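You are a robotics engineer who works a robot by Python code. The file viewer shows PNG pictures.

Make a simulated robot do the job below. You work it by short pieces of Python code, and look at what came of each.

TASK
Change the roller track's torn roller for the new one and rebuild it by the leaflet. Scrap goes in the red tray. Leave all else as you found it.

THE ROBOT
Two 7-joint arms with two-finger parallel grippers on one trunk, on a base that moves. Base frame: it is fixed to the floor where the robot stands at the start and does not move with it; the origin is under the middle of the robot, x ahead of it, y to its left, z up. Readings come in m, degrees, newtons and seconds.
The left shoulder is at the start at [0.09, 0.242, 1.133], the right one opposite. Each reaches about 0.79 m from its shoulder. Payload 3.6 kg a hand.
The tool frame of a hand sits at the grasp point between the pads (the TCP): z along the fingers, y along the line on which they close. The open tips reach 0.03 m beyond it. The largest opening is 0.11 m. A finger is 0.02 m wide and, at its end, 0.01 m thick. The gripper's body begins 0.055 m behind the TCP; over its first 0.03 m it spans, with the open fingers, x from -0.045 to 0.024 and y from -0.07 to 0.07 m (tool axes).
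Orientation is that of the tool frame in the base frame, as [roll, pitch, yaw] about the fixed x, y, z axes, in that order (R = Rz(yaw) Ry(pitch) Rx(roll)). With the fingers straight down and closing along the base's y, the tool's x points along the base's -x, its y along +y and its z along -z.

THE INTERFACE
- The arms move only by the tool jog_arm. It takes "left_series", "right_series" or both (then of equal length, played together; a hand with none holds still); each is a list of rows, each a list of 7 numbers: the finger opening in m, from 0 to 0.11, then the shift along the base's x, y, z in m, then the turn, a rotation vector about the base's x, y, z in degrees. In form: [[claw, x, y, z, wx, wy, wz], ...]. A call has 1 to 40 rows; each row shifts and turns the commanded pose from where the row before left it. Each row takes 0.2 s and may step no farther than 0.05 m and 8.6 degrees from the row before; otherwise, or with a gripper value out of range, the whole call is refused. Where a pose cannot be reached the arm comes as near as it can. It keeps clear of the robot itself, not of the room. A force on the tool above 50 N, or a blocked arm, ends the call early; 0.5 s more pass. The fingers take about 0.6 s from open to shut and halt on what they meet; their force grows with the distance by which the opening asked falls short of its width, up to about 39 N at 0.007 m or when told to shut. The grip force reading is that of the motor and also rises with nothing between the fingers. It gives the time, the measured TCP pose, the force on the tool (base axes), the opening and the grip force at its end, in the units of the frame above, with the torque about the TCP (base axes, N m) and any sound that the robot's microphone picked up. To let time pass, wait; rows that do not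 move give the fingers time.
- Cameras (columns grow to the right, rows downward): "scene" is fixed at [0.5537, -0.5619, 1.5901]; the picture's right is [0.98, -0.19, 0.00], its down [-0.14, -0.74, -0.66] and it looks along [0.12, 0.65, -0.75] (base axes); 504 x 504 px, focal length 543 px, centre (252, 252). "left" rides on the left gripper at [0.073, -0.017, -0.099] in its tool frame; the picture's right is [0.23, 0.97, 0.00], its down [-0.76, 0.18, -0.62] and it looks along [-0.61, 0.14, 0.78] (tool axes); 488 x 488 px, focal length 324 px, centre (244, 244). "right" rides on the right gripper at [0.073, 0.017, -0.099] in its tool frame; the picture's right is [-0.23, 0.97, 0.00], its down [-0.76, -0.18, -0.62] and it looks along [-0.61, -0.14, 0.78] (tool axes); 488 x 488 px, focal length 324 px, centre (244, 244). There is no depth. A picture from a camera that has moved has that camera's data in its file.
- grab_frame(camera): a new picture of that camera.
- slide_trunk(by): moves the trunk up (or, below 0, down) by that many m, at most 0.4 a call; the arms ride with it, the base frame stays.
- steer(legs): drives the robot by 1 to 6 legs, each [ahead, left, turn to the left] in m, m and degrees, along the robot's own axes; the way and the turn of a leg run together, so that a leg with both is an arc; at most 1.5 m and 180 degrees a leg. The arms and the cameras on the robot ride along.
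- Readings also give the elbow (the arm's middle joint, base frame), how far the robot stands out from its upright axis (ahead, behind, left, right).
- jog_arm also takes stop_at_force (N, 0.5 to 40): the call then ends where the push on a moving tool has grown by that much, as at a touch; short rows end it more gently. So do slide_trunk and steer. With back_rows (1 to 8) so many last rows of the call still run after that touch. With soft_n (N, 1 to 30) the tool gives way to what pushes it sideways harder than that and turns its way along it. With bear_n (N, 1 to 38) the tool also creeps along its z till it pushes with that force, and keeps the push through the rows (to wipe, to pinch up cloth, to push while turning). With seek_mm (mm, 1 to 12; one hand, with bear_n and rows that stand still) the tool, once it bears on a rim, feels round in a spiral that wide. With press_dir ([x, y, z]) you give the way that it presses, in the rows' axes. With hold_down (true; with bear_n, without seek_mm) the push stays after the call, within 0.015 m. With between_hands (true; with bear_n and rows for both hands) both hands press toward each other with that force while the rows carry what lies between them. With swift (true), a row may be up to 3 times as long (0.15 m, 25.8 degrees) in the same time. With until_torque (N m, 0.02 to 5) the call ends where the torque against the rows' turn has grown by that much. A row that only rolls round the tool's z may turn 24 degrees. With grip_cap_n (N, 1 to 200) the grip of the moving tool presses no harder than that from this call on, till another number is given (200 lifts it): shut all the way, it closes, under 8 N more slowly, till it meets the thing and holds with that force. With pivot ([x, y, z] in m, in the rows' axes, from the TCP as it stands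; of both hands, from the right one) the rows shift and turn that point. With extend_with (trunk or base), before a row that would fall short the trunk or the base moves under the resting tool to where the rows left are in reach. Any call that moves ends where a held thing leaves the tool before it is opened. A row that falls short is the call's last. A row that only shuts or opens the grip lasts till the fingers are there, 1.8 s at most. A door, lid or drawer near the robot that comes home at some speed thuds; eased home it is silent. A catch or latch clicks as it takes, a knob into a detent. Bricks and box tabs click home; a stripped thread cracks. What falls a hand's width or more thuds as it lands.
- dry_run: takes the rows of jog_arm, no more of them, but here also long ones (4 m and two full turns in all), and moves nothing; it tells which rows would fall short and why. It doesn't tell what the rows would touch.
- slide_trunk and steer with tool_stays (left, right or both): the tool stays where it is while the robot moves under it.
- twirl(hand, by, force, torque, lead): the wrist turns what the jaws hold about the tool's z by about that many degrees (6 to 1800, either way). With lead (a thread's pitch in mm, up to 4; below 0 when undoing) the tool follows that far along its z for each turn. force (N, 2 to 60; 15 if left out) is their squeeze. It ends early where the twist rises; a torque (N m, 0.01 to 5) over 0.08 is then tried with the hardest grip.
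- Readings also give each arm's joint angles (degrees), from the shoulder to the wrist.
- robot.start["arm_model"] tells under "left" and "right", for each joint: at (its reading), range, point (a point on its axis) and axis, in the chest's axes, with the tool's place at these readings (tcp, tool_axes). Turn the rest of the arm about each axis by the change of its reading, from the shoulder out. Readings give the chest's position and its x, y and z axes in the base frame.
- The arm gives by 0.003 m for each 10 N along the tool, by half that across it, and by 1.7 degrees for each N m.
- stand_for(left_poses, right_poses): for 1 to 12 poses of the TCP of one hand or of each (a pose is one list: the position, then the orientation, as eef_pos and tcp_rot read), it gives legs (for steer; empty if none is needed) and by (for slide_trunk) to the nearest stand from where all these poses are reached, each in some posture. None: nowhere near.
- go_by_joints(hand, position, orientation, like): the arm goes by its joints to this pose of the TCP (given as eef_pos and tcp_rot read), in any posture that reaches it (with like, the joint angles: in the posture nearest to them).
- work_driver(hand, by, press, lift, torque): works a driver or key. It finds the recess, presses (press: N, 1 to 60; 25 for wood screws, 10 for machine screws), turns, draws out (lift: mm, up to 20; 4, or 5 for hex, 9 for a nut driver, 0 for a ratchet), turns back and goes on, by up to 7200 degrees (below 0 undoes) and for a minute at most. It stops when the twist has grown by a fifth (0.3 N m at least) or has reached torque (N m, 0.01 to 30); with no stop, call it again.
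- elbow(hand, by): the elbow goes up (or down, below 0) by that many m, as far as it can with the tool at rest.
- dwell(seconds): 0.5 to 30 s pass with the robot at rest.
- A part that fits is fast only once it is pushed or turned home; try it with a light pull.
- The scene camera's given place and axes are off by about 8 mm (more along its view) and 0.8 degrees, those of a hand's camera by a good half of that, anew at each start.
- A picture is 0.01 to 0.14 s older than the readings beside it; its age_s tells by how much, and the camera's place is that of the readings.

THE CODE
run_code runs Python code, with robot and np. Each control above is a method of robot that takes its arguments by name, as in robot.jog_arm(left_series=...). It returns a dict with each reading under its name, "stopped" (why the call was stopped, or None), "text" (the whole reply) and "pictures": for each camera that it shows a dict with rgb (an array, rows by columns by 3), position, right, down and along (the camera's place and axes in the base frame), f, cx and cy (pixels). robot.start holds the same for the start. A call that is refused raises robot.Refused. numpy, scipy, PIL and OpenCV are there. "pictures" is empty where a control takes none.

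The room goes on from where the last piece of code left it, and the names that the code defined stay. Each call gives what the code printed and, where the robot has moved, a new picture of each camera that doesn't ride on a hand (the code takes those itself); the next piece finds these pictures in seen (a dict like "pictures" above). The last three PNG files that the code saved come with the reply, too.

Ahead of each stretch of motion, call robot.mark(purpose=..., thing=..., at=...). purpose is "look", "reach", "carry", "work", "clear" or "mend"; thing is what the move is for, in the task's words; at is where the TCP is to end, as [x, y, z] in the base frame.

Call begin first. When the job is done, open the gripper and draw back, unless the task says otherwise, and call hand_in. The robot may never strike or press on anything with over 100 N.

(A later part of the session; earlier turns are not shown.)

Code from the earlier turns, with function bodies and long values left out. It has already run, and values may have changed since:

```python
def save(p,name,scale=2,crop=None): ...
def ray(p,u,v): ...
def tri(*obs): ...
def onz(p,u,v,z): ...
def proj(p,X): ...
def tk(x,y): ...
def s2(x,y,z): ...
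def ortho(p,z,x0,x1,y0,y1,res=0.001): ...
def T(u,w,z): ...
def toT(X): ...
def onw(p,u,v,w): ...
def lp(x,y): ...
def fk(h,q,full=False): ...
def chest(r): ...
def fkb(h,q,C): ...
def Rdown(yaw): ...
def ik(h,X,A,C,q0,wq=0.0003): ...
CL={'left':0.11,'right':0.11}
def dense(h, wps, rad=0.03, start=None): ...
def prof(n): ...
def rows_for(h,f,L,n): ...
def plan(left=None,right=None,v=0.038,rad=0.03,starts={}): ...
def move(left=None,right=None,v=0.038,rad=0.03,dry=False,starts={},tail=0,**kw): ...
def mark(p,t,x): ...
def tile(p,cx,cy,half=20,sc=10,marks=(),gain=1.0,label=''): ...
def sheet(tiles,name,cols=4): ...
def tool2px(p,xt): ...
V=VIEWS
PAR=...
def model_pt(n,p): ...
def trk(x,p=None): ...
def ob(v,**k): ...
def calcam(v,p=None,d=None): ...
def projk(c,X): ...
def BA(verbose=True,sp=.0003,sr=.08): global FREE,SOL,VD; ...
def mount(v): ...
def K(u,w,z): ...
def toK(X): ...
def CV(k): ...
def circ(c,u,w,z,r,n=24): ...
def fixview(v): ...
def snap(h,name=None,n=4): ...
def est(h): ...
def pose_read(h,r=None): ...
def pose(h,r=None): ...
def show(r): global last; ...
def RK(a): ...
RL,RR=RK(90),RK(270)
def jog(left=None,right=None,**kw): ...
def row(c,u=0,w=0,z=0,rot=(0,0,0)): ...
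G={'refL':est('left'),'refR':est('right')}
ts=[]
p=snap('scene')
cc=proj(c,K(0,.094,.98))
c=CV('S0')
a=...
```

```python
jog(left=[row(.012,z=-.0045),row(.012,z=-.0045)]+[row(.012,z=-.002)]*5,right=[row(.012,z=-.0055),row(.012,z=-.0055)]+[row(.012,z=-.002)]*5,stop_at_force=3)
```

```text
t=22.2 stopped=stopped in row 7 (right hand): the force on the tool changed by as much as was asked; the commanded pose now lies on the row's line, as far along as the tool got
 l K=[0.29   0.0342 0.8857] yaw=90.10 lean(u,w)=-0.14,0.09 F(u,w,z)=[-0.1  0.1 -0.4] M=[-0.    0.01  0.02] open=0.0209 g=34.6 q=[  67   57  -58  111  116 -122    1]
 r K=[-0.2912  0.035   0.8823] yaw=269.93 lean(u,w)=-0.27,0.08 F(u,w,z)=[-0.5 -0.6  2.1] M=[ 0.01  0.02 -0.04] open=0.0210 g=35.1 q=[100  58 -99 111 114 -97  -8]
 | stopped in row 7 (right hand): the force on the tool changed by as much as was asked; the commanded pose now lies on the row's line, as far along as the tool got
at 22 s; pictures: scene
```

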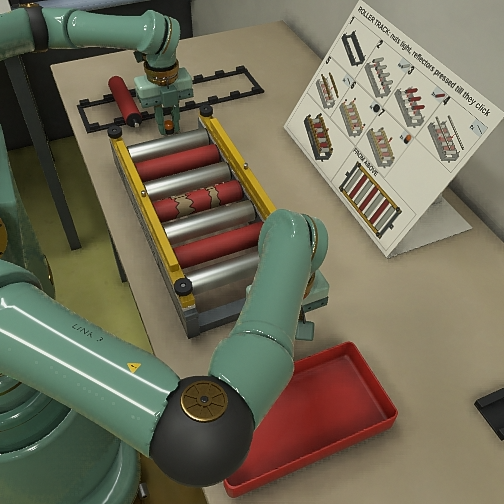

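```python
jog(left=[row(.012,z=-.0015)]*4,stop_at_force=2.5)
```

```text
t=23.4 stopped=stopped in row 3 (left hand): the force on the tool changed by as much as was asked; the commanded pose now lies on the row's line, as far along as the tool got
 l K=[0.2901 0.0359 0.8833] yaw=90.05 lean(u,w)=-0.05,0.10 F(u,w,z)=[-0.2  0.7  2. ] M=[0.02 0.02 0.  ] open=0.0209 g=35.0 q=[  67   57  -58  111  116 -122    0]
 r K=[-0.2914  0.0349  0.8824] yaw=269.93 lean(u,w)=-0.28,0.08 F(u,w,z)=[-0.2 -0.   0.5] M=[ 0.01  0.03 -0.02] open=0.0210 g=35.6 q=[100  58 -99 111 114 -97  -8]
 | stopped in row 3 (left hand): the force on the tool changed by as much as was asked; the commanded pose now lies on the row's line, as far along as the tool got
at 23 s; pictures: scene
```

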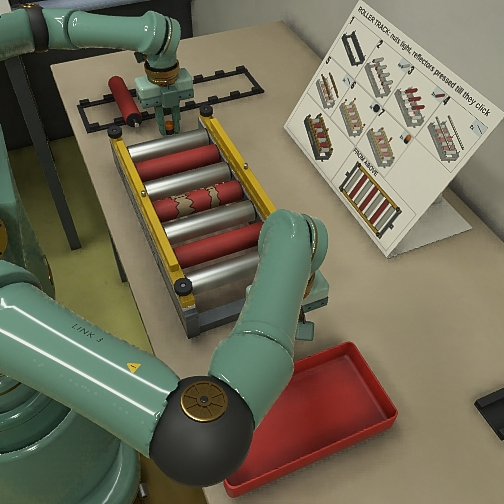

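```python
G['refL_tab']=est('left');G['refR_tab']=est('right')
xl,xr=toK(G['refL_tab'][0]),toK(G['refR_tab'][0])
mark('clear','reflectors',K(xr[0],xr[1],.94))
jog(left=[row(.042)],right=[row(.042)])
mark('reach','far nuts',K(-.205,.094,1.0))
move(left=[(K(xl[0],xl[1],.96),None,None),(K(.27,.05,1.005),None,None),(K(.205,.094,1.005),RL,None)],right=[(K(xr[0],xr[1],.96),None,None),(K(-.27,.05,1.005),None,None),(K(-.205,.094,1.005),RR,None)])
save(snap('left','L7'),'l.png');save(snap('right','R7'),'r.png')
```

```text
t=23.9 stopped=None
 l K=[0.2905 0.0357 0.883 ] yaw=90.01 lean(u,w)=-0.00,0.08 F(u,w,z)=[-0.3  0.3  0.6] M=[-0.01 -0.01  0.  ] open=0.0418 g=0.0 q=[  67   57  -58  111  116 -122    0]
 r K=[-0.2914  0.0353  0.8818] yaw=269.92 lean(u,w)=-0.28,0.04 F(u,w,z)=[-0.3  0.3 -0.8] M=[ 0.03 -0.01  0.  ] open=0.0420 g=0.0 q=[100  58 -99 110 114 -97  -8]
t=26.0 stopped=None
 l K=[0.2046 0.0932 1.0053] yaw=89.99 lean(u,w)=-0.03,-0.02 F(u,w,z)=[-0.7  0.3  0.7] M=[-0.01 -0.    0.  ] open=0.0418 g=0.1 q=[  94   40  -68   96  138 -138   18]
 r K=[-0.2052  0.0928  1.0055] yaw=269.83 lean(u,w)=-0.04,-0.10 F(u,w,z)=[ 0.1  0.  -0.2] M=[ 0.   -0.01  0.01] open=0.0420 g=0.1 q=[ 114   40  -96   96  136 -111    1]
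at 26 s; pictures: scene, l.png, r.png
```

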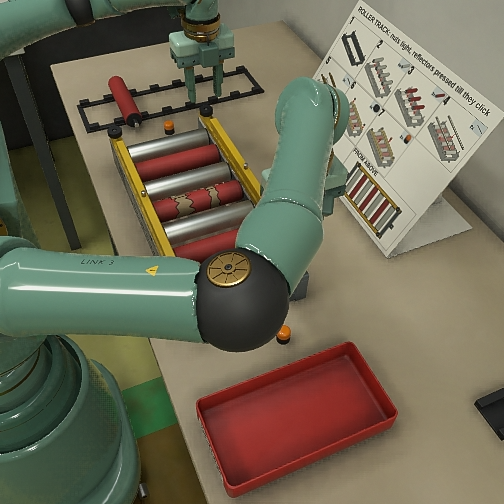

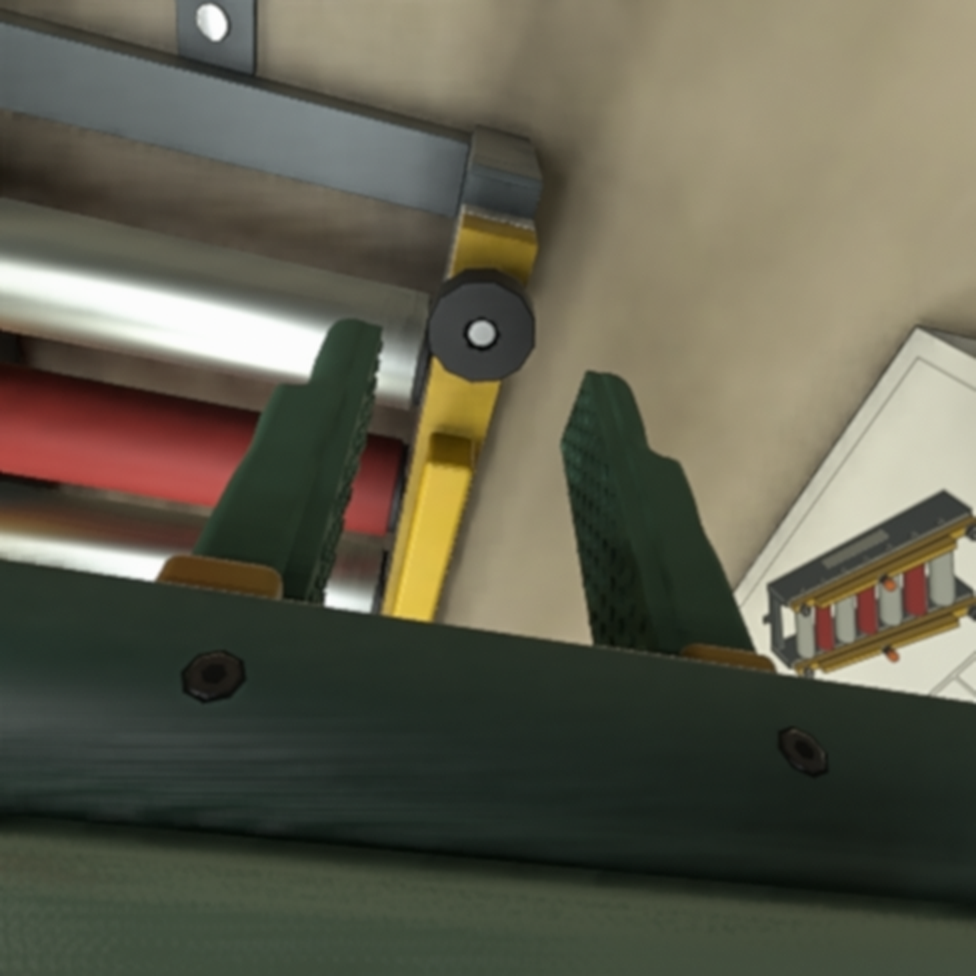

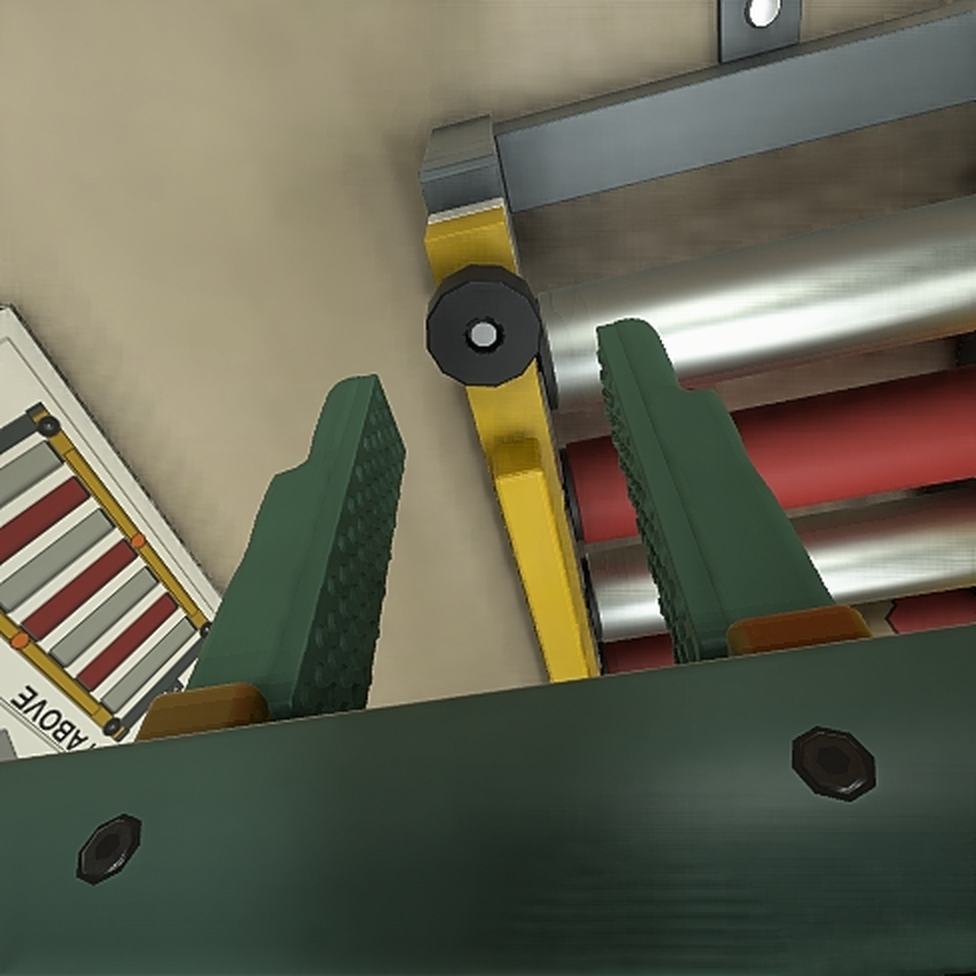

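```python
def ptiles(items,name,half=14,sc=11,cols=4,gain=1.3):
    ts=[]
    for k,n in items:
        c=CV(k);X=FREE[n] if n in FREE else model_pt(n,SOL);m=proj(c,X);print(k,n,m.round(1),end='; ')
        ts.append(tile(c,m[0],m[1],half,sc,[m],gain,k+' '+n))
    sheet(ts,name,cols)
ptiles([('L7','s_FL'),('L7','f_FL_b'),('L7','f_FL_t'),('L7','r_FL_o'),('R7','s_FR'),('R7','f_FR_b'),('R7','f_FR_t'),('R7','r_FR_o'),('L6','tab_NL'),('R6','tab_NR'),('L7','cb2'),('L3','t7'),('L5','t7'),('R3','t7'),('R3','t4'),('R3','t2')],'a.png')
```

```text
L7 s_FL [241.7 166.3]; L7 f_FL_b [264.8  68.4]; L7 f_FL_t [270.8  89.9]; L7 r_FL_o [236.9 234.8]; R7 s_FR [243.6 168.3]; R7 f_FR_b [218.4  65.9]; R7 f_FR_t [212.3  88. ]; R7 r_FR_o [248.7 239.6]; L6 tab_NL [135.6 219.4]; R6 tab_NR [350.1 222. ]; L7 cb2 [228.5 107.7]; L3 t7 [ -5.2 115.1]; L5 t7 [29.1 95.8]; R3 t7 [104.2 186.9]; R3 t4 [ 77.2 168.3]; R3 t2 [ 16.8 180.9];
at 26 s; pictures: a.png
```

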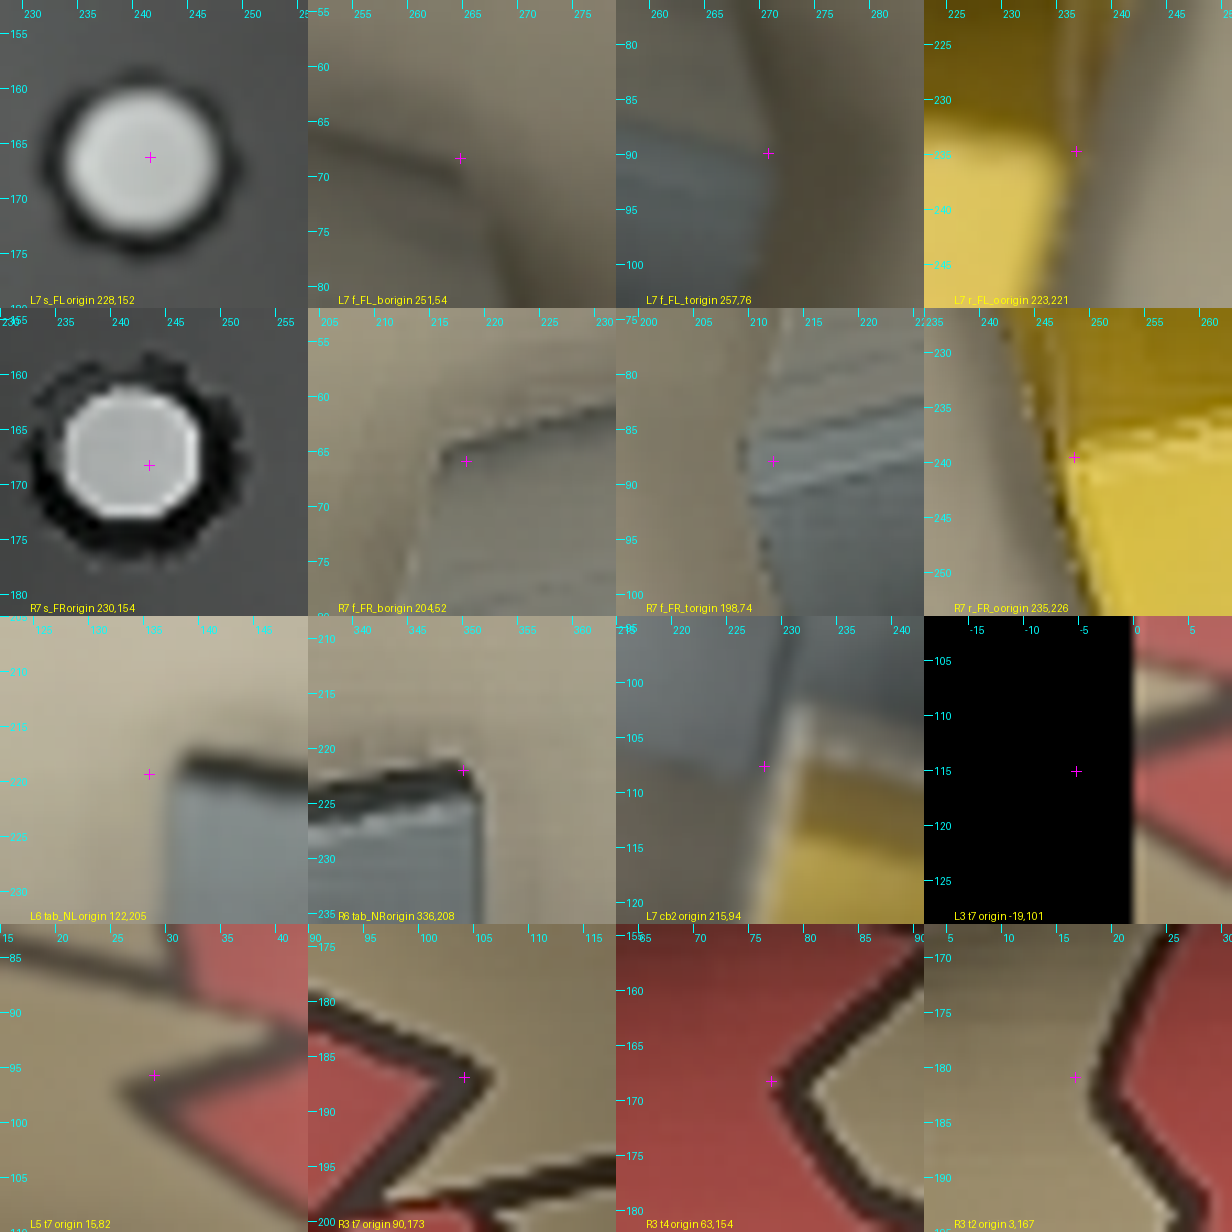

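```python
ob('L7',s_FL=(240.9,166.8,.3),f_FL_b=(265,70,1),f_FL_t=(271.2,90.5,1),r_FL_o=(236.2,233.8,1))
ob('R7',s_FR=(241.9,167.1,.3),f_FR_b=(216,66,1),f_FR_t=(209.6,88.3,1),r_FR_o=(247.3,239,1))
ob('L6',tab_NL=(137.4,219.6,.7));ob('R6',tab_NR=(351.8,224,.7))
ob('L5',t7=(28,97.7,.7));ob('R3',t7=(104.3,187.1,.7),t4=(79.2,169,.7),t2=(19.3,182.3,.7))
BA(sp=.0005,sr=.05)
def onK(c,x,y,ax,val):
    o,d=ray(c,x,y);a=toK(o);b=toK(o+d)-a;return (a+b*(val-a[ax])/b[ax]).round(4)
c=CV('L0');w=-SOL['fw']
for n,xy in dict(split=(925,303),top=(935,332),stripb=(885,338),stript=(890,367),railt=(902,403),ax1=(560,325),ax2=(203,325)).items(): print(n,onK(c,130+xy[0]/5,110+xy[1]/5,1,w))
save(V['R7'],'r.png',8,(190,45,300,260));save(V['R0b'],'l.png',8,(0,155,120,270))
```

```text
cost 23.1 n 97
u0 0.0032(0.0002); w0 0.0068(0.0003); yaw 0.2971(0.0561); su 0.2051(0.0003); sw 0.0939(0.0002); sz 0.9536(0.0039); ru 0.1648(0.0004); rh 0.0065(0.0002); rz 0.9560(0.0039); fu 0.2344(0.0003); fw 0.1037(0.0003); tz 0.8574(0.0040); fz 0.9161(0.0040); tu 0.2538(0.0004); tw 0.0114(0.0002); tabz 0.8592(0.0040); fa 0.0096(0.0001); ftz 0.0249(0.0039); fgap 0.0022(0.0004); leftpx 0.0015(0.0004); leftrx -0.0075(0.1662); leftpy 0.0039(0.0025); leftry 0.3525(0.1496); leftpz 0.0016(0.0031); leftrz 0.1303(0.1098); leftf -0.0000(0.0005); leftk -0.0000(0.0005); rightpx -0.0025(0.0003); rightrx -0.1072(0.1157); rightpy 0.0011(0.0024); rightry 0.4671(0.1065); rightpz 0.0117(0.0031); rightrz 0.0360(0.0954); rightf 0.0000(0.0005); rightk -0.0000(0.0005); scenepx 0.0037(0.0025); scenerx 0.2733(0.1534); scenepy 0.0040(0.0033); scenery 0.2021(0.1627); scenepz 0.0009(0.0037); scenerz -0.7987(0.1118); scenef -0.0000(0.0005); scenek -0.0000(0.0005)
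split [ 0.2344 -0.1037  0.905 ]
top [ 0.2341 -0.1037  0.9155]
stripb [ 0.2258 -0.1037  0.9175]
stript [ 0.2251 -0.1037  0.9272]
railt [ 0.2251 -0.1037  0.9384]
ax1 [ 0.1743 -0.1037  0.9127]
ax2 [ 0.1168 -0.1037  0.9125]
at 26 s; pictures: r.png, l.png
```

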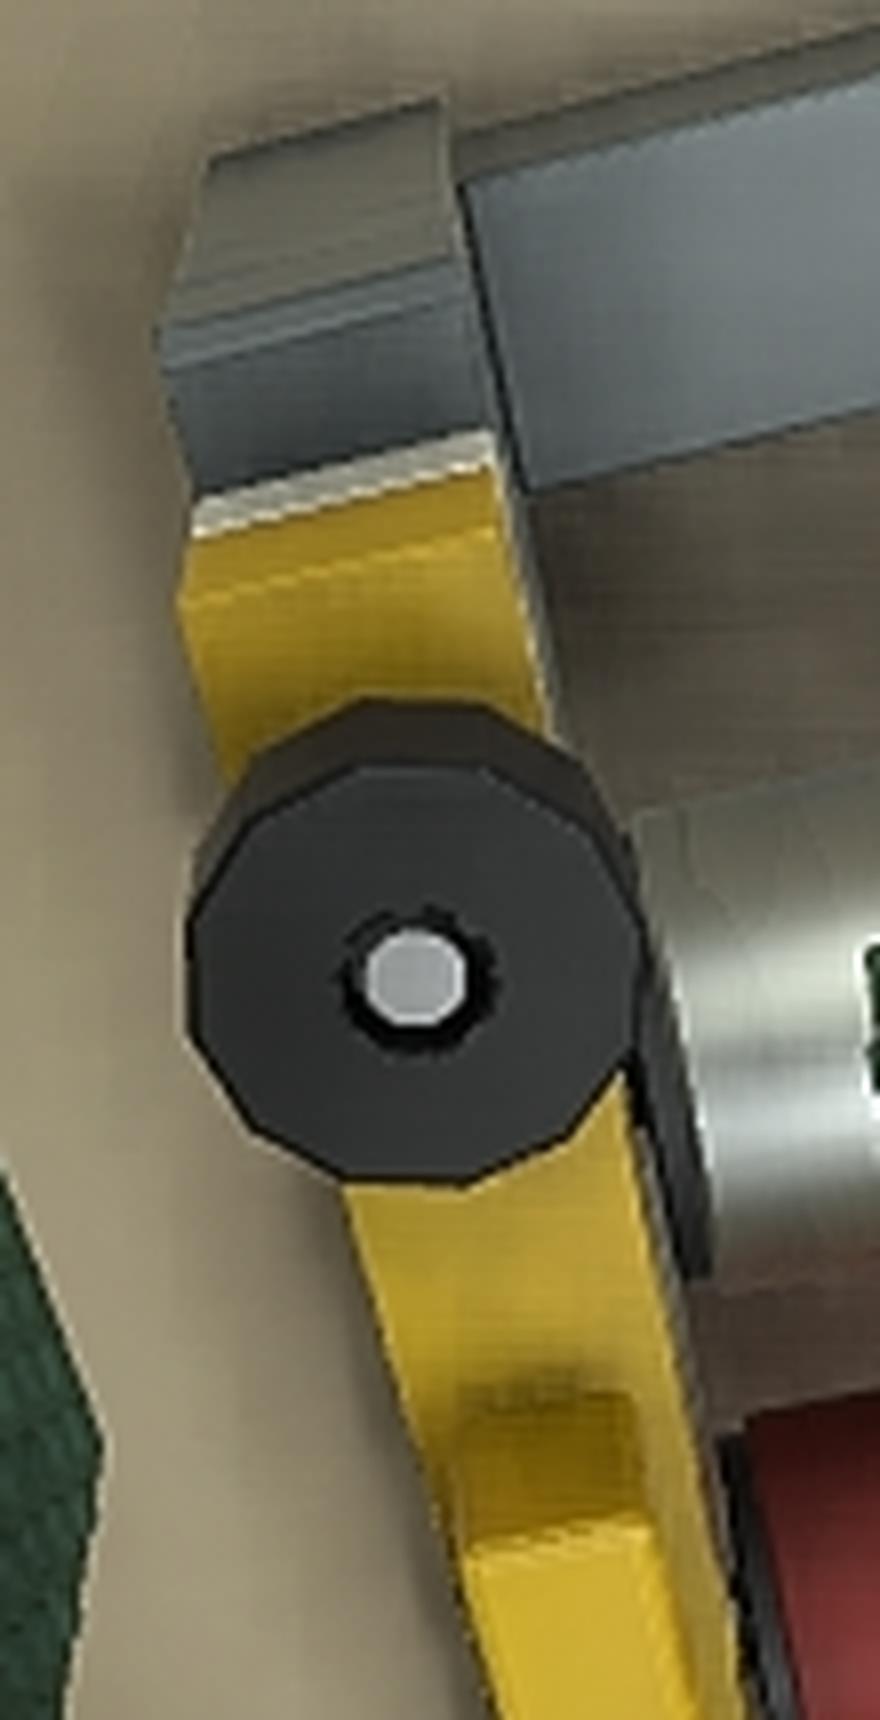

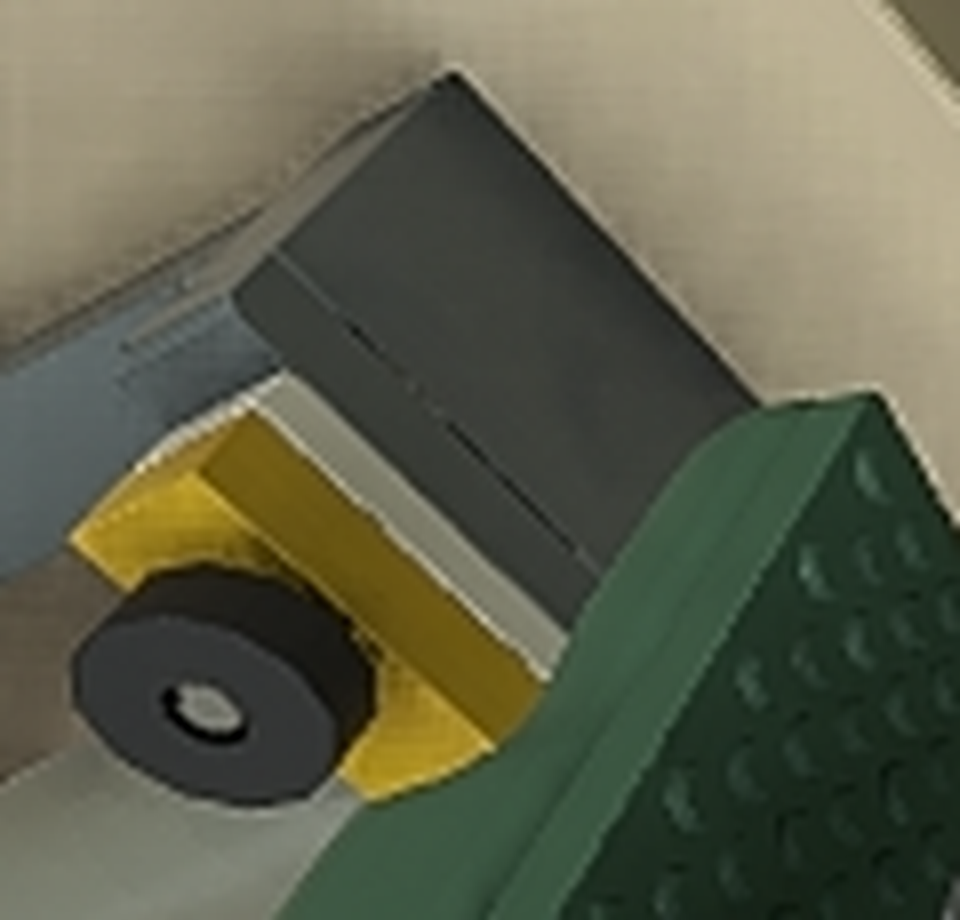

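```python
PAR.update(bu=(.225,.01),bh=(.01,.005),bz=(.936,.01),pz=(.923,.01),ph=(.01,.005))
_mp=model_pt
def model_pt(n,p):
    sg={'L':1,'R':-1,'N':-1,'F':1};k=n.split('_')
    if k[0] in('b','p','q'):
        hw=p['bh'] if k[0]=='b' else p['ph'];z=p[{'b':'bz','p':'pz','q':'fz'}[k[0]]]
        return trk((sg[k[1][1]]*p['bu'],sg[k[1][0]]*(p['sw']+(hw if k[2]=='o' else -hw)),z),p)
    return _mp(n,p)
ob('R7',b_FR_o=(190+180/8,45+603/8,1),b_FR_i=(190+503/8,45+530/8,1),p_FR_o=(190+190/8,45+537/8,1),p_FR_i=(190+496/8,45+463/8,1),q_FR_o=(190+196/8,45+497/8,1),q_FR_i=(190+490/8,45+428/8,1))
ob('R0b',b_NR_o=(200/8,155+472/8,.7),b_NR_i=(68/8,155+540/8,.7),p_NR_o=(253/8,155+408/8,.7),q_NR_o=(284/8,155+370/8,.7))
ob('L0',b_NL_o=(130+902/5,110+403/5,.7),b_NL_i=(130+887/5,110+519/5,.7),p_NL_o=(130+890/5,110+367/5,.7),q_NL_o=(130+884/5,110+338/5,.7))
ob('R0',b_NR_o=(220+117/5,130+657/5,.7),p_NR_o=(220+117/5,130+614/5,.7),q_NR_o=(220+115/5,130+590/5,.7))
BA(sp=.0005,sr=.05)
c=CV('R7');print(onK(c,190+420/8,45+765/8,2,SOL['sz']),onK(c,190+410/8,45+1187/8,2,SOL['sz']),onK(c,190+186/8,45+990/8,2,SOL['sz']),onK(c,190+645/8,45+970/8,2,SOL['sz']))
e=onK(c,190+420/8,45+765/8,2,SOL['sz']);print('disc bottom',onK(c,190+420/8,45+698/8,0,e[0]))
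print(toK(tri((CV('L7'),240.9,166.8),(CV('L1'),109.5,256))[0]),onK(CV('L7'),240.9,166.8,2,SOL['sz']),onK(CV('R7'),241.9,167.1,2,SOL['sz']),toK(est('left')[0]),toK(est('right')[0]))
```

```text
cost 31.3 n 114
u0 0.0033(0.0002); w0 0.0068(0.0003); yaw 0.2908(0.0554); su 0.2051(0.0003); sw 0.0939(0.0002); sz 0.9529(0.0034); ru 0.1648(0.0004); rh 0.0065(0.0002); rz 0.9553(0.0034); fu 0.2344(0.0003); fw 0.1039(0.0003); tz 0.8569(0.0035); fz 0.9161(0.0035); tu 0.2538(0.0004); tw 0.0114(0.0002); tabz 0.8585(0.0035); fa 0.0096(0.0001); ftz 0.0256(0.0034); fgap 0.0022(0.0004); leftpx 0.0015(0.0004); leftrx -0.0040(0.1652); leftpy 0.0035(0.0022); leftry 0.3611(0.1495); leftpz 0.0022(0.0027); leftrz 0.1422(0.1091); leftf -0.0000(0.0005); leftk 0.0000(0.0005); rightpx -0.0025(0.0003); rightrx -0.1034(0.1147); rightpy 0.0006(0.0021); rightry 0.4675(0.1051); rightpz 0.0123(0.0027); rightrz 0.0347(0.0927); rightf 0.0000(0.0005); rightk -0.0000(0.0005); scenepx 0.0037(0.0025); scenerx 0.2707(0.1534); scenepy 0.0044(0.0031); scenery 0.1978(0.1627); scenepz 0.0015(0.0034); scenerz -0.7863(0.1117); scenef -0.0000(0.0005); scenek -0.0000(0.0005); bu 0.2249(0.0003); bh 0.0100(0.0002); bz 0.9384(0.0035); pz 0.9255(0.0035); ph 0.0097(0.0002)
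[-0.2176  0.0907  0.9529] [-0.1915  0.0975  0.9529] [-0.2075  0.1073  0.9529] [-0.2025  0.0806  0.9529]
disc bottom [-0.2176  0.0907  0.9423]
[0.2051 0.0939 0.953 ] [0.2051 0.0939 0.9529] [-0.2052  0.0939  0.9529] [0.2047 0.093  1.0053] [-0.2051  0.0929  1.0055]
at 26 s; pictures: none, as the robot has not moved
```

```python
FT=.0256;ZN=.967;SU,SW=SOL['su'],SOL['sw']
RL,RR=RK(90),RK(270)
mark('reach','far nuts',K(SU,SW,ZN))
move(left=[(K(SU,SW,ZN),RL,.036)],right=[(K(-SU,SW,ZN),RR,.036)],v=.02)
snap('left','L8');snap('right','R8')
sheet([tile(V['L8'],242,195,60,5),tile(V['R8'],244,195,60,5)],'a.png')
for k in ('L8','R8'):
    c=CV(k);print(k,proj(c,K(SU if k=='L8' else -SU,SW,SOL['sz'])))
```

```text
t=27.5 stopped=None
 l K=[0.2053 0.0951 0.9668] yaw=90.10 lean(u,w)=-0.00,-0.14 F(u,w,z)=[ 0.   0.3 -0.1] M=[ 0.01  0.01 -0.03] open=0.0360 g=0.1 q=[  87   40  -66   97  131 -135   15]
 r K=[-0.205   0.0932  0.9676] yaw=269.88 lean(u,w)=0.07,-0.11 F(u,w,z)=[-0.5  0.8 -0.3] M=[ 0.02 -0.02 -0.02] open=0.0364 g=0.1 q=[ 109   40  -96   96  130 -107    0]
L8 [236.10935913 207.72472461]
R8 [245.72143043 211.39619162]
at 28 s; pictures: scene, a.png
```

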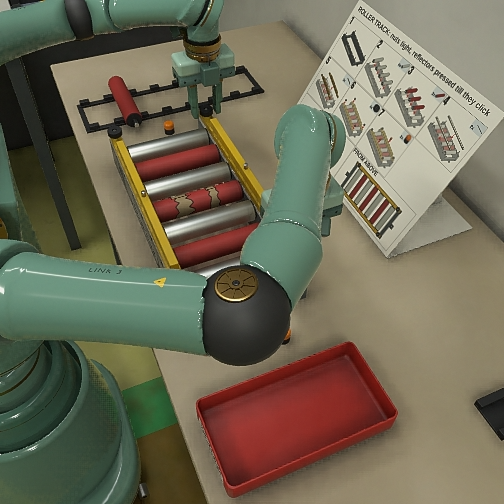

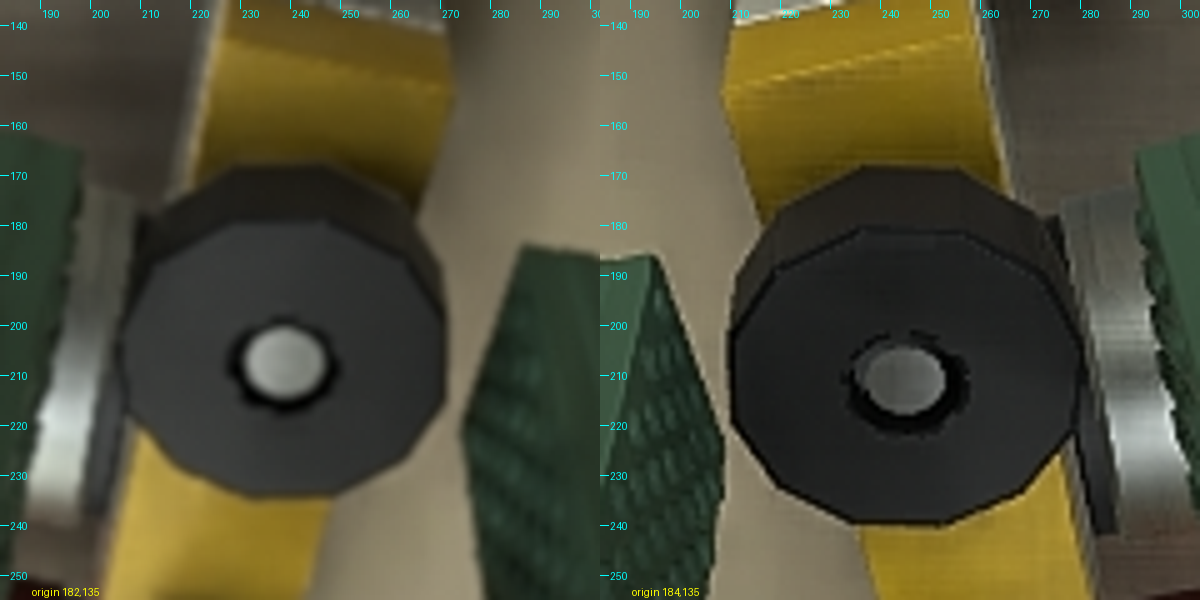

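```python
def rel(v,x,y,z):
    # place of a pixel (at height z) relative to the TCP, in track axes
    c=calcam(v);return (toK(onz(c,x,y,z))-toK(v['tcp'])).round(4)
dl=rel(V['L8'],238.8,207.5,SOL['sz']);dr=rel(V['R8'],244.7,211,SOL['sz']);print(dl,dr)
mark('work','far left nut',K(SU,SW,ZN+.006))
jog(left=[row(.031,dl[0],dl[1])],right=[row(.031,dr[0],dr[1])])
r=robot.twirl(hand='left',by=-720,force=30,torque=0.6,lead=-1.5);show(r)
snap('left','L9');sheet([tile(V['L9'],242,195,70,5)],'a.png')
```

```text
[ 0.0005  0.     -0.0138] [-0.0003  0.0011 -0.0147]
t=28.3 stopped=None
 l K=[0.2058 0.0949 0.9671] yaw=90.10 lean(u,w)=-0.00,-0.16 F(u,w,z)=[-0.8  0.3  0.9] M=[ 0.   -0.02  0.01] open=0.0310 g=0.1 q=[  87   40  -66   97  131 -135   15]
 r K=[-0.2036  0.0937  0.9677] yaw=269.96 lean(u,w)=-0.23,0.33 F(u,w,z)=[-1.  -0.1  1.2] M=[-0.02 -0.    0.01] open=0.0313 g=0.0 q=[ 109   40  -96   96  129 -107    0]
t=75.5 stopped=None
 l K=[0.2061 0.0931 0.9701] yaw=270.61 lean(u,w)=-0.57,0.34 F(u,w,z)=[-0.1 -0.1 -0.3] M=[-0.    0.01 -0.01] open=0.0420 g=0.0 q=[ 124   39 -117   98  133  -90  170]
 r K=[-0.2036  0.0937  0.9676] yaw=269.96 lean(u,w)=-0.23,0.33 F(u,w,z)=[0.5 0.9 0. ] M=[-0.04  0.01 -0.01] open=0.0313 g=0.1 q=[ 109   40  -96   96  129 -107    0]
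 | fingers rolled: -720.0 | strokes: 5
at 76 s; pictures: scene, a.png
```

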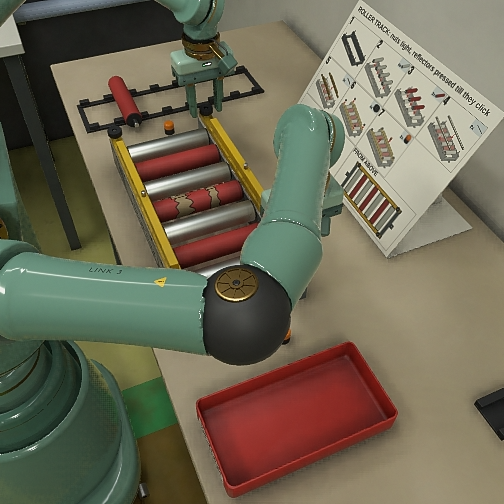

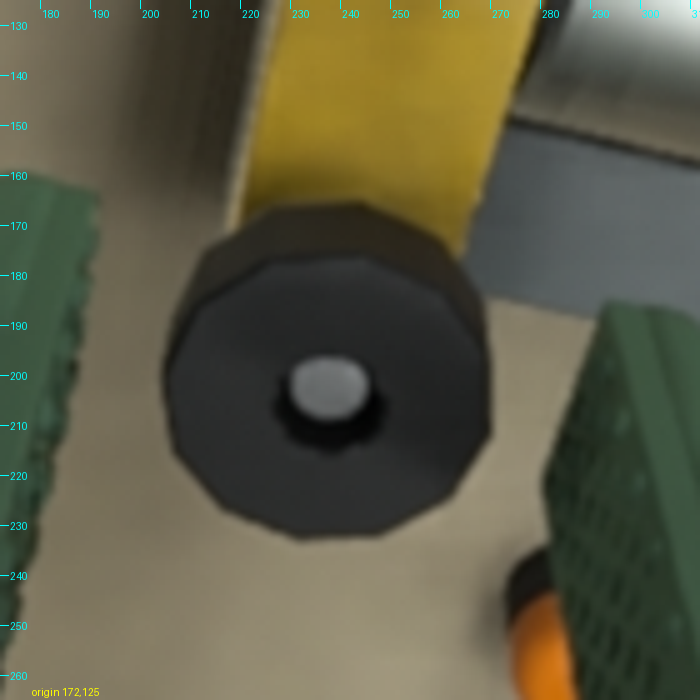

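```python
r=robot.twirl(hand='left',by=-1440,force=20,lead=-1.5);show(r)
snap('left','L10');sheet([tile(V['L10'],242,195,70,5)],'a.png')
```

```text
t=138.8 stopped=it has come off its thread and is still held
 l K=[0.2065 0.0936 0.9807] yaw=271.68 lean(u,w)=-0.42,0.31 F(u,w,z)=[-0.9  0.2 -0.2] M=[-0.02 -0.05 -0.01] open=0.0269 g=17.0 q=[ 127   39 -119   97  135  -90  170]
 r K=[-0.2036  0.0937  0.9676] yaw=269.96 lean(u,w)=-0.23,0.33 F(u,w,z)=[-0.2 -0.1 -0.1] M=[-0.    0.02  0.01] open=0.0313 g=0.0 q=[ 109   40  -96   96  129 -107    0]
 | fingers rolled: -900.0 | strokes: 6 | stopped: it has come off its thread and is still held
at 139 s; pictures: scene, a.png
```

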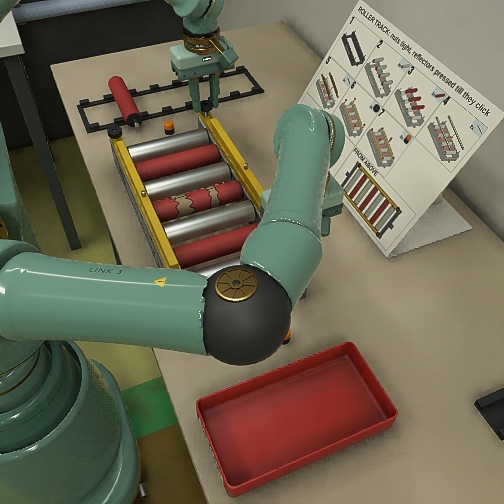

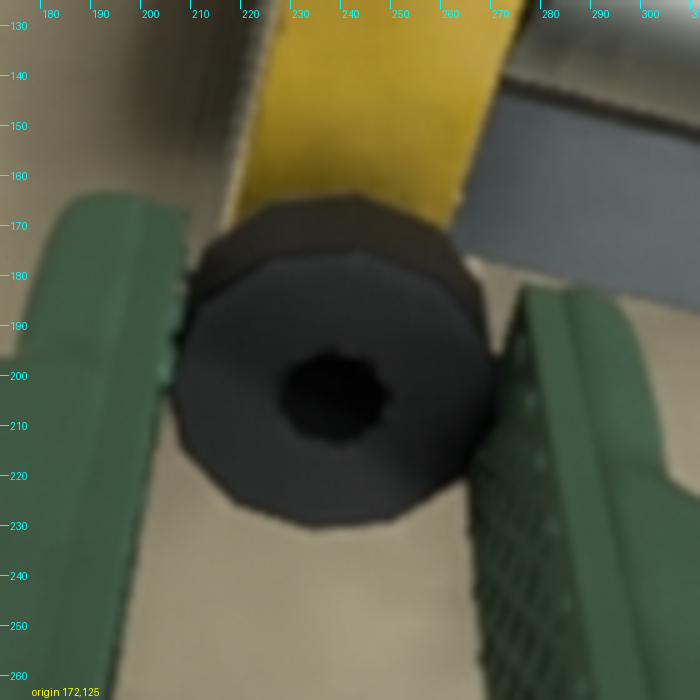

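```python
G['nutFL_off']=est('left')
def blob(v,x,y,r=7,thr=None):
    g=v['rgb'].astype(float).mean(2);yy,xx=np.mgrid[:g.shape[0],:g.shape[1]]+.5
    for i in range(6):
        m=(xx-x)**2+(yy-y)**2<(r+3.5)**2
        t=thr or (np.percentile(g[m],85)+np.percentile(g[m],10))/2
        k=m&(g>t);x,y=xx[k].mean(),yy[k].mean()
    return x,y
def studoff(h,name,su,sw):
    v=snap(h,name);c=calcam(v);m=proj(c,K(su,sw,SOL['sz']));b=blob(v,*m)
    d=rel(v,*b,SOL['sz']);print(name,'pred',m.round(1),'seen',np.round(b,1),'stud-TCP',d)
    return d,tile(v,b[0],b[1],50,5,[b],1.3,name)
d,t=studoff('right','R9',-SU,SW);sheet([t],'a.png')
```

```text
R9 pred [247.2 208. ] seen [247.5 209.5] stud-TCP [-0.0009  0.     -0.0144]
at 139 s; pictures: a.png
```

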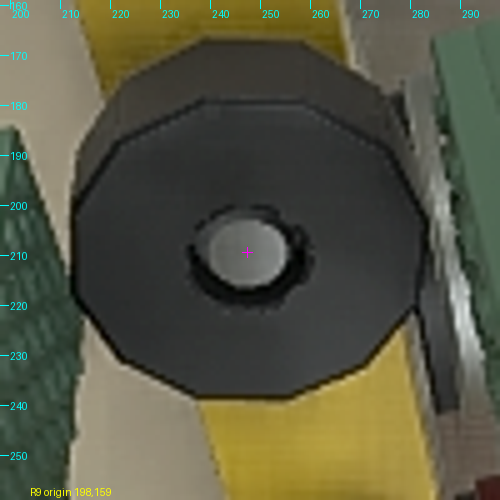

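```python
mark('work','far right nut',K(-SU,SW,ZN+.013))
r=robot.twirl(hand='right',by=-1800,force=25,torque=0.6,lead=-1.25);show(r)
snap('right','R10');sheet([tile(V['R10'],244,195,70,5,gain=1.4)],'a.png')
```

```text
t=210.7 stopped=None
 l K=[0.2061 0.0938 0.9804] yaw=271.68 lean(u,w)=-0.39,0.25 F(u,w,z)=[ 0.3 -0.   0. ] M=[-0.04  0.01 -0.01] open=0.0264 g=37.2 q=[ 127   38 -119   97  135  -90  170]
 r K=[-0.2038  0.0941  0.9729] yaw=90.96 lean(u,w)=0.11,-0.06 F(u,w,z)=[ 1.3 -0.5 -0.5] M=[ 0.03 -0.   -0.06] open=0.0418 g=0.1 q=[  87   37  -64   96  132 -138 -164]
 | fingers rolled: -1080.0 | strokes: 7
at 211 s; pictures: scene, a.png
```

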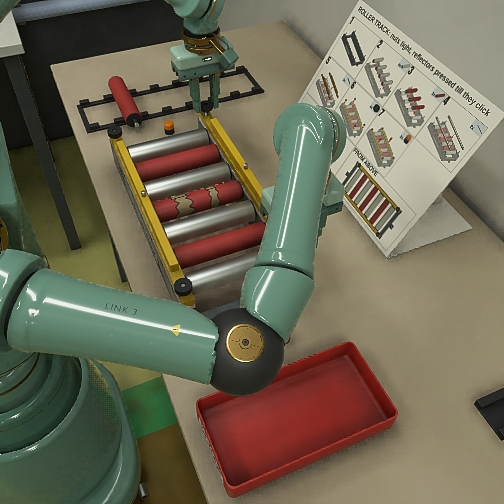

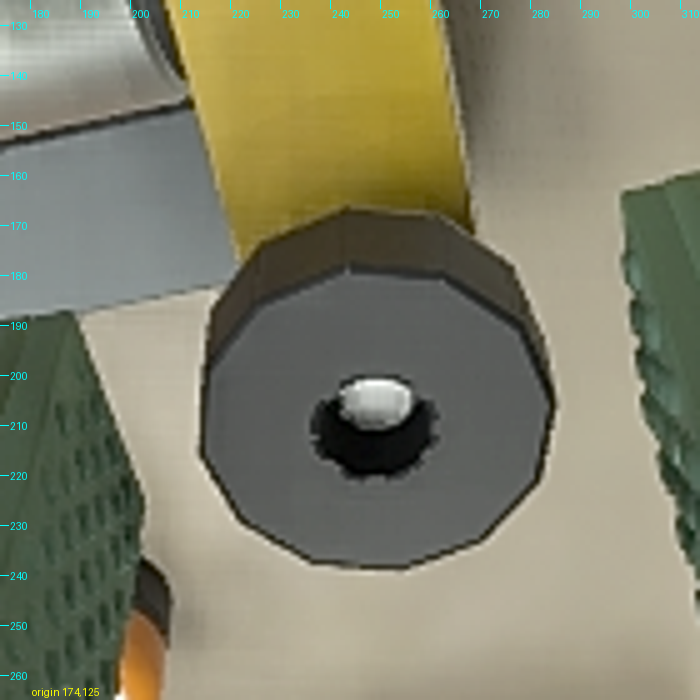

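```python
r=robot.twirl(hand='right',by=-1080,force=20,lead=-1.5);show(r)
snap('right','R11');sheet([tile(V['R11'],244,195,70,5,gain=1.4)],'a.png')
```

```text
t=250.7 stopped=it has come off its thread and is still held
 l K=[0.2061 0.0938 0.9804] yaw=271.68 lean(u,w)=-0.39,0.25 F(u,w,z)=[-0.3  0.5 -0.4] M=[ 0.   -0.01 -0.02] open=0.0264 g=38.0 q=[ 127   38 -119   97  135  -90  170]
 r K=[-0.2044  0.0961  0.9807] yaw=91.24 lean(u,w)=-0.27,-0.40 F(u,w,z)=[ 0.1 -0.4 -0.4] M=[-0.05 -0.   -0.01] open=0.0270 g=17.3 q=[  88   36  -64   95  135 -140 -163]
 | fingers rolled: -540.0 | strokes: 4 | stopped: it has come off its thread and is still held
at 251 s; pictures: scene, a.png
```

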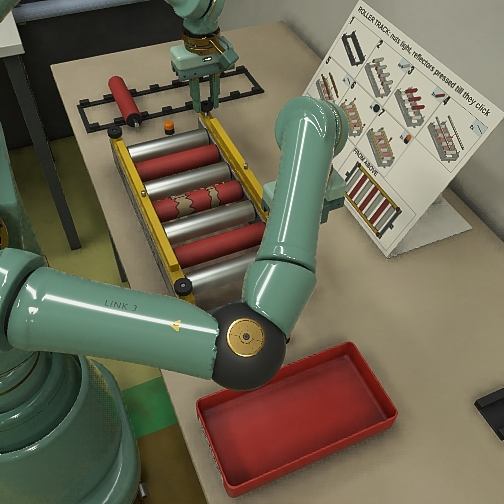

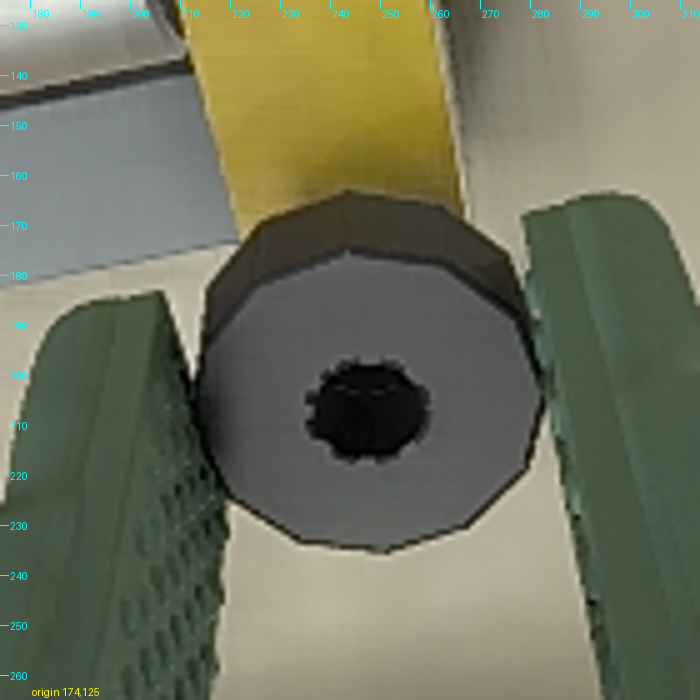

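```python
G['nutFR_off']=est('right');CL.update(left=.018,right=.018)
xl,xr=toK(est('left')[0]),toK(est('right')[0])
mark('carry','far nuts',K(.29,.105,.888))
a=dict(left=[(K(xl[0],xl[1],1.0),None,None),(K(.25,.10,1.01),RK(200),None),(K(.29,.105,.99),RK(120),None),(K(.29,.105,.94),RL,None),(K(.29,.105,.896),None,None)],
       right=[(K(xr[0],xr[1],1.0),None,None),(K(-.25,.10,1.01),RK(20),None),(K(-.29,.105,.99),RK(300),None),(K(-.29,.105,.94),RR,None),(K(-.29,.105,.896),None,None)])
move(**a,rad=.012,dry=True,v=.04)
move(**a,rad=.012,v=.04)
jog(left=[row(.018,z=-.002)]*8,right=[row(.018,z=-.002)]*8,stop_at_force=2.5)
```

```text
27 every row is in reach
t=256.5 stopped=None
 l K=[0.2897 0.1057 0.8972] yaw=89.90 lean(u,w)=0.16,0.02 F(u,w,z)=[-0.4 -0.9  0.2] M=[-0.01  0.02  0.01] open=0.0264 g=37.6 q=[  89   51  -80   93  118 -110  -12]
 r K=[-0.2898  0.1037  0.8968] yaw=270.02 lean(u,w)=-0.09,-0.14 F(u,w,z)=[ 0.   1.2 -0.6] M=[-0.    0.01  0.01] open=0.0267 g=37.7 q=[102  49 -99  93 120 -98 -17]
t=258.5 stopped=stopped in row 7 (right hand): the force on the tool changed by as much as was asked; the commanded pose now lies on the row's line, as far along as the tool got
 l K=[0.2899 0.1068 0.8863] yaw=90.02 lean(u,w)=0.05,-0.13 F(u,w,z)=[-0.2  0.7  0.2] M=[ 0.02  0.02 -0.03] open=0.0264 g=37.0 q=[  87   50  -80   92  116 -109  -13]
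 r K=[-0.2896  0.1039  0.8874] yaw=270.15 lean(u,w)=-0.04,-0.05 F(u,w,z)=[-0.3 -0.2  0.1] M=[-0.02 -0.01  0.  ] open=0.0267 g=37.7 q=[100  49 -99  92 118 -97 -18]
 | stopped in row 7 (right hand): the force on the tool changed by as much as was asked; the commanded pose now lies on the row's line, as far along as the tool got
at 258 s; pictures: scene
```

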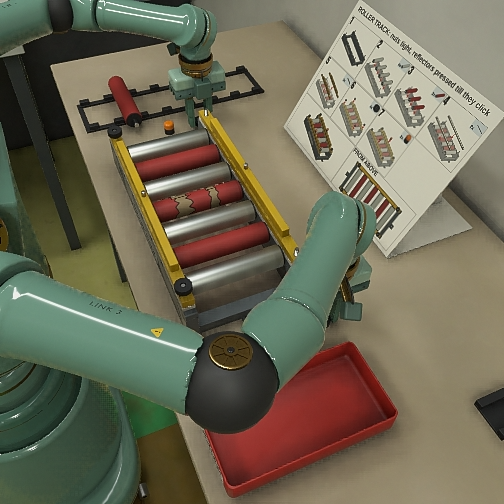

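```python
jog(left=[row(.018,z=-.001)]*4,stop_at_force=2)
G['nutFL_tab']=est('left');G['nutFR_tab']=est('right')
snap('left','nFL_held');snap('right','nFR_held')
mark('clear','far nuts',K(.29,.105,.96))
jog(left=[row(.038)],right=[row(.038)])
snap('left','nFL_tab');snap('right','nFR_tab')
sheet([tile(V[k],244,200,60,4,gain=1.4) for k in ('nFL_held','nFL_tab','nFR_held','nFR_tab')],'a.png',2)
xl,xr=toK(est('left')[0]),toK(est('right')[0])
mark('reach','near nuts',K(SU,-SW,ZN))
a=dict(left=[(K(xl[0],xl[1],.96),None,None),(K(.27,.05,1.005),None,None),(K(SU,-SW,1.005),RL,None),(K(SU,-SW,.98),None,.036)],right=[(K(xr[0],xr[1],.96),None,None),(K(-.27,.05,1.005),None,None),(K(-SU,-SW,1.005),RR,None),(K(-SU,-SW,.98),None,.036)])
move(**a,dry=True)
```

```text
t=259.6 stopped=stopped in row 3 (left hand): the force on the tool changed by as much as was asked; the commanded pose now lies on the row's line, as far along as the tool got
 l K=[0.2898 0.1066 0.886 ] yaw=89.95 lean(u,w)=0.06,-0.06 F(u,w,z)=[-0.8  0.   0.3] M=[-0.01  0.01 -0.02] open=0.0264 g=37.6 q=[  87   50  -80   92  116 -109  -13]
 r K=[-0.2896  0.1039  0.8874] yaw=270.16 lean(u,w)=-0.04,-0.05 F(u,w,z)=[-0.2 -0.4  0.7] M=[ 0.02 -0.06 -0.01] open=0.0267 g=37.6 q=[100  49 -99  92 118 -97 -18]
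 | stopped in row 3 (left hand): the force on the tool changed by as much as was asked; the commanded pose now lies on the row's line, as far along as the tool got
t=260.3 stopped=None
 l K=[0.2899 0.1066 0.8852] yaw=90.01 lean(u,w)=0.17,-0.05 F(u,w,z)=[ 0.3  0.3 -0.2] M=[-0.01 -0.03 -0.03] open=0.0376 g=0.1 q=[  87   50  -80   92  116 -109  -13]
 r K=[-0.2893  0.1042  0.8872] yaw=270.16 lean(u,w)=-0.03,-0.10 F(u,w,z)=[ 0.  -0.9 -0.4] M=[0.01 0.01 0.05] open=0.0374 g=0.1 q=[100  49 -99  92 118 -97 -18]
11 every row is in reach
at 260 s; pictures: scene, a.png
```

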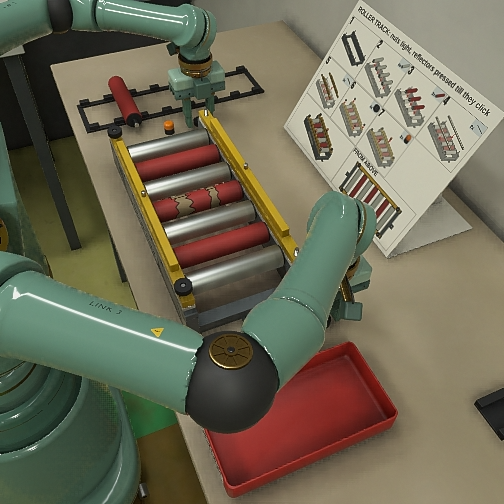

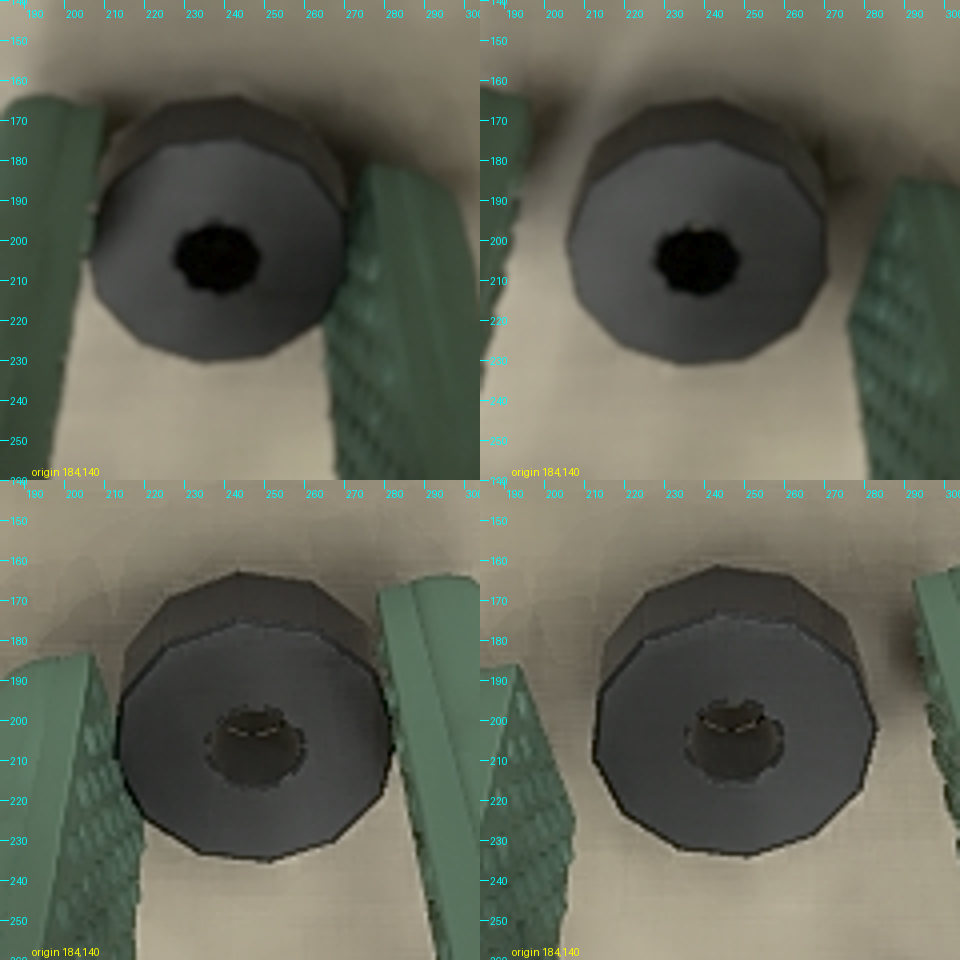

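```python
move(**a)
dl,t1=studoff('left','L12',SU,-SW);dr,t2=studoff('right','R12',-SU,-SW)
sheet([t1,t2],'a.png')
```

```text
t=263.2 stopped=None
 l K=[ 0.2045 -0.0947  0.9806] yaw=89.99 lean(u,w)=-0.16,-0.14 F(u,w,z)=[ 0.1  0.8 -0.2] M=[-0.02 -0.04  0.  ] open=0.0362 g=0.1 q=[ 107   58  -87  141  135 -113   31]
 r K=[-0.2051 -0.0947  0.979 ] yaw=270.11 lean(u,w)=-0.22,0.22 F(u,w,z)=[-0.4  0.1  0.3] M=[0.01 0.01 0.07] open=0.0356 g=0.1 q=[ 120   55 -101  140  132 -103   25]
L12 pred [241.4 189.6] seen [243.1 189.5] stud-TCP [ 0.0013  0.0016 -0.0281]
R12 pred [245.4 197.6] seen [244.6 196.6] stud-TCP [-0.0003  0.0012 -0.0258]
at 263 s; pictures: scene, a.png
```

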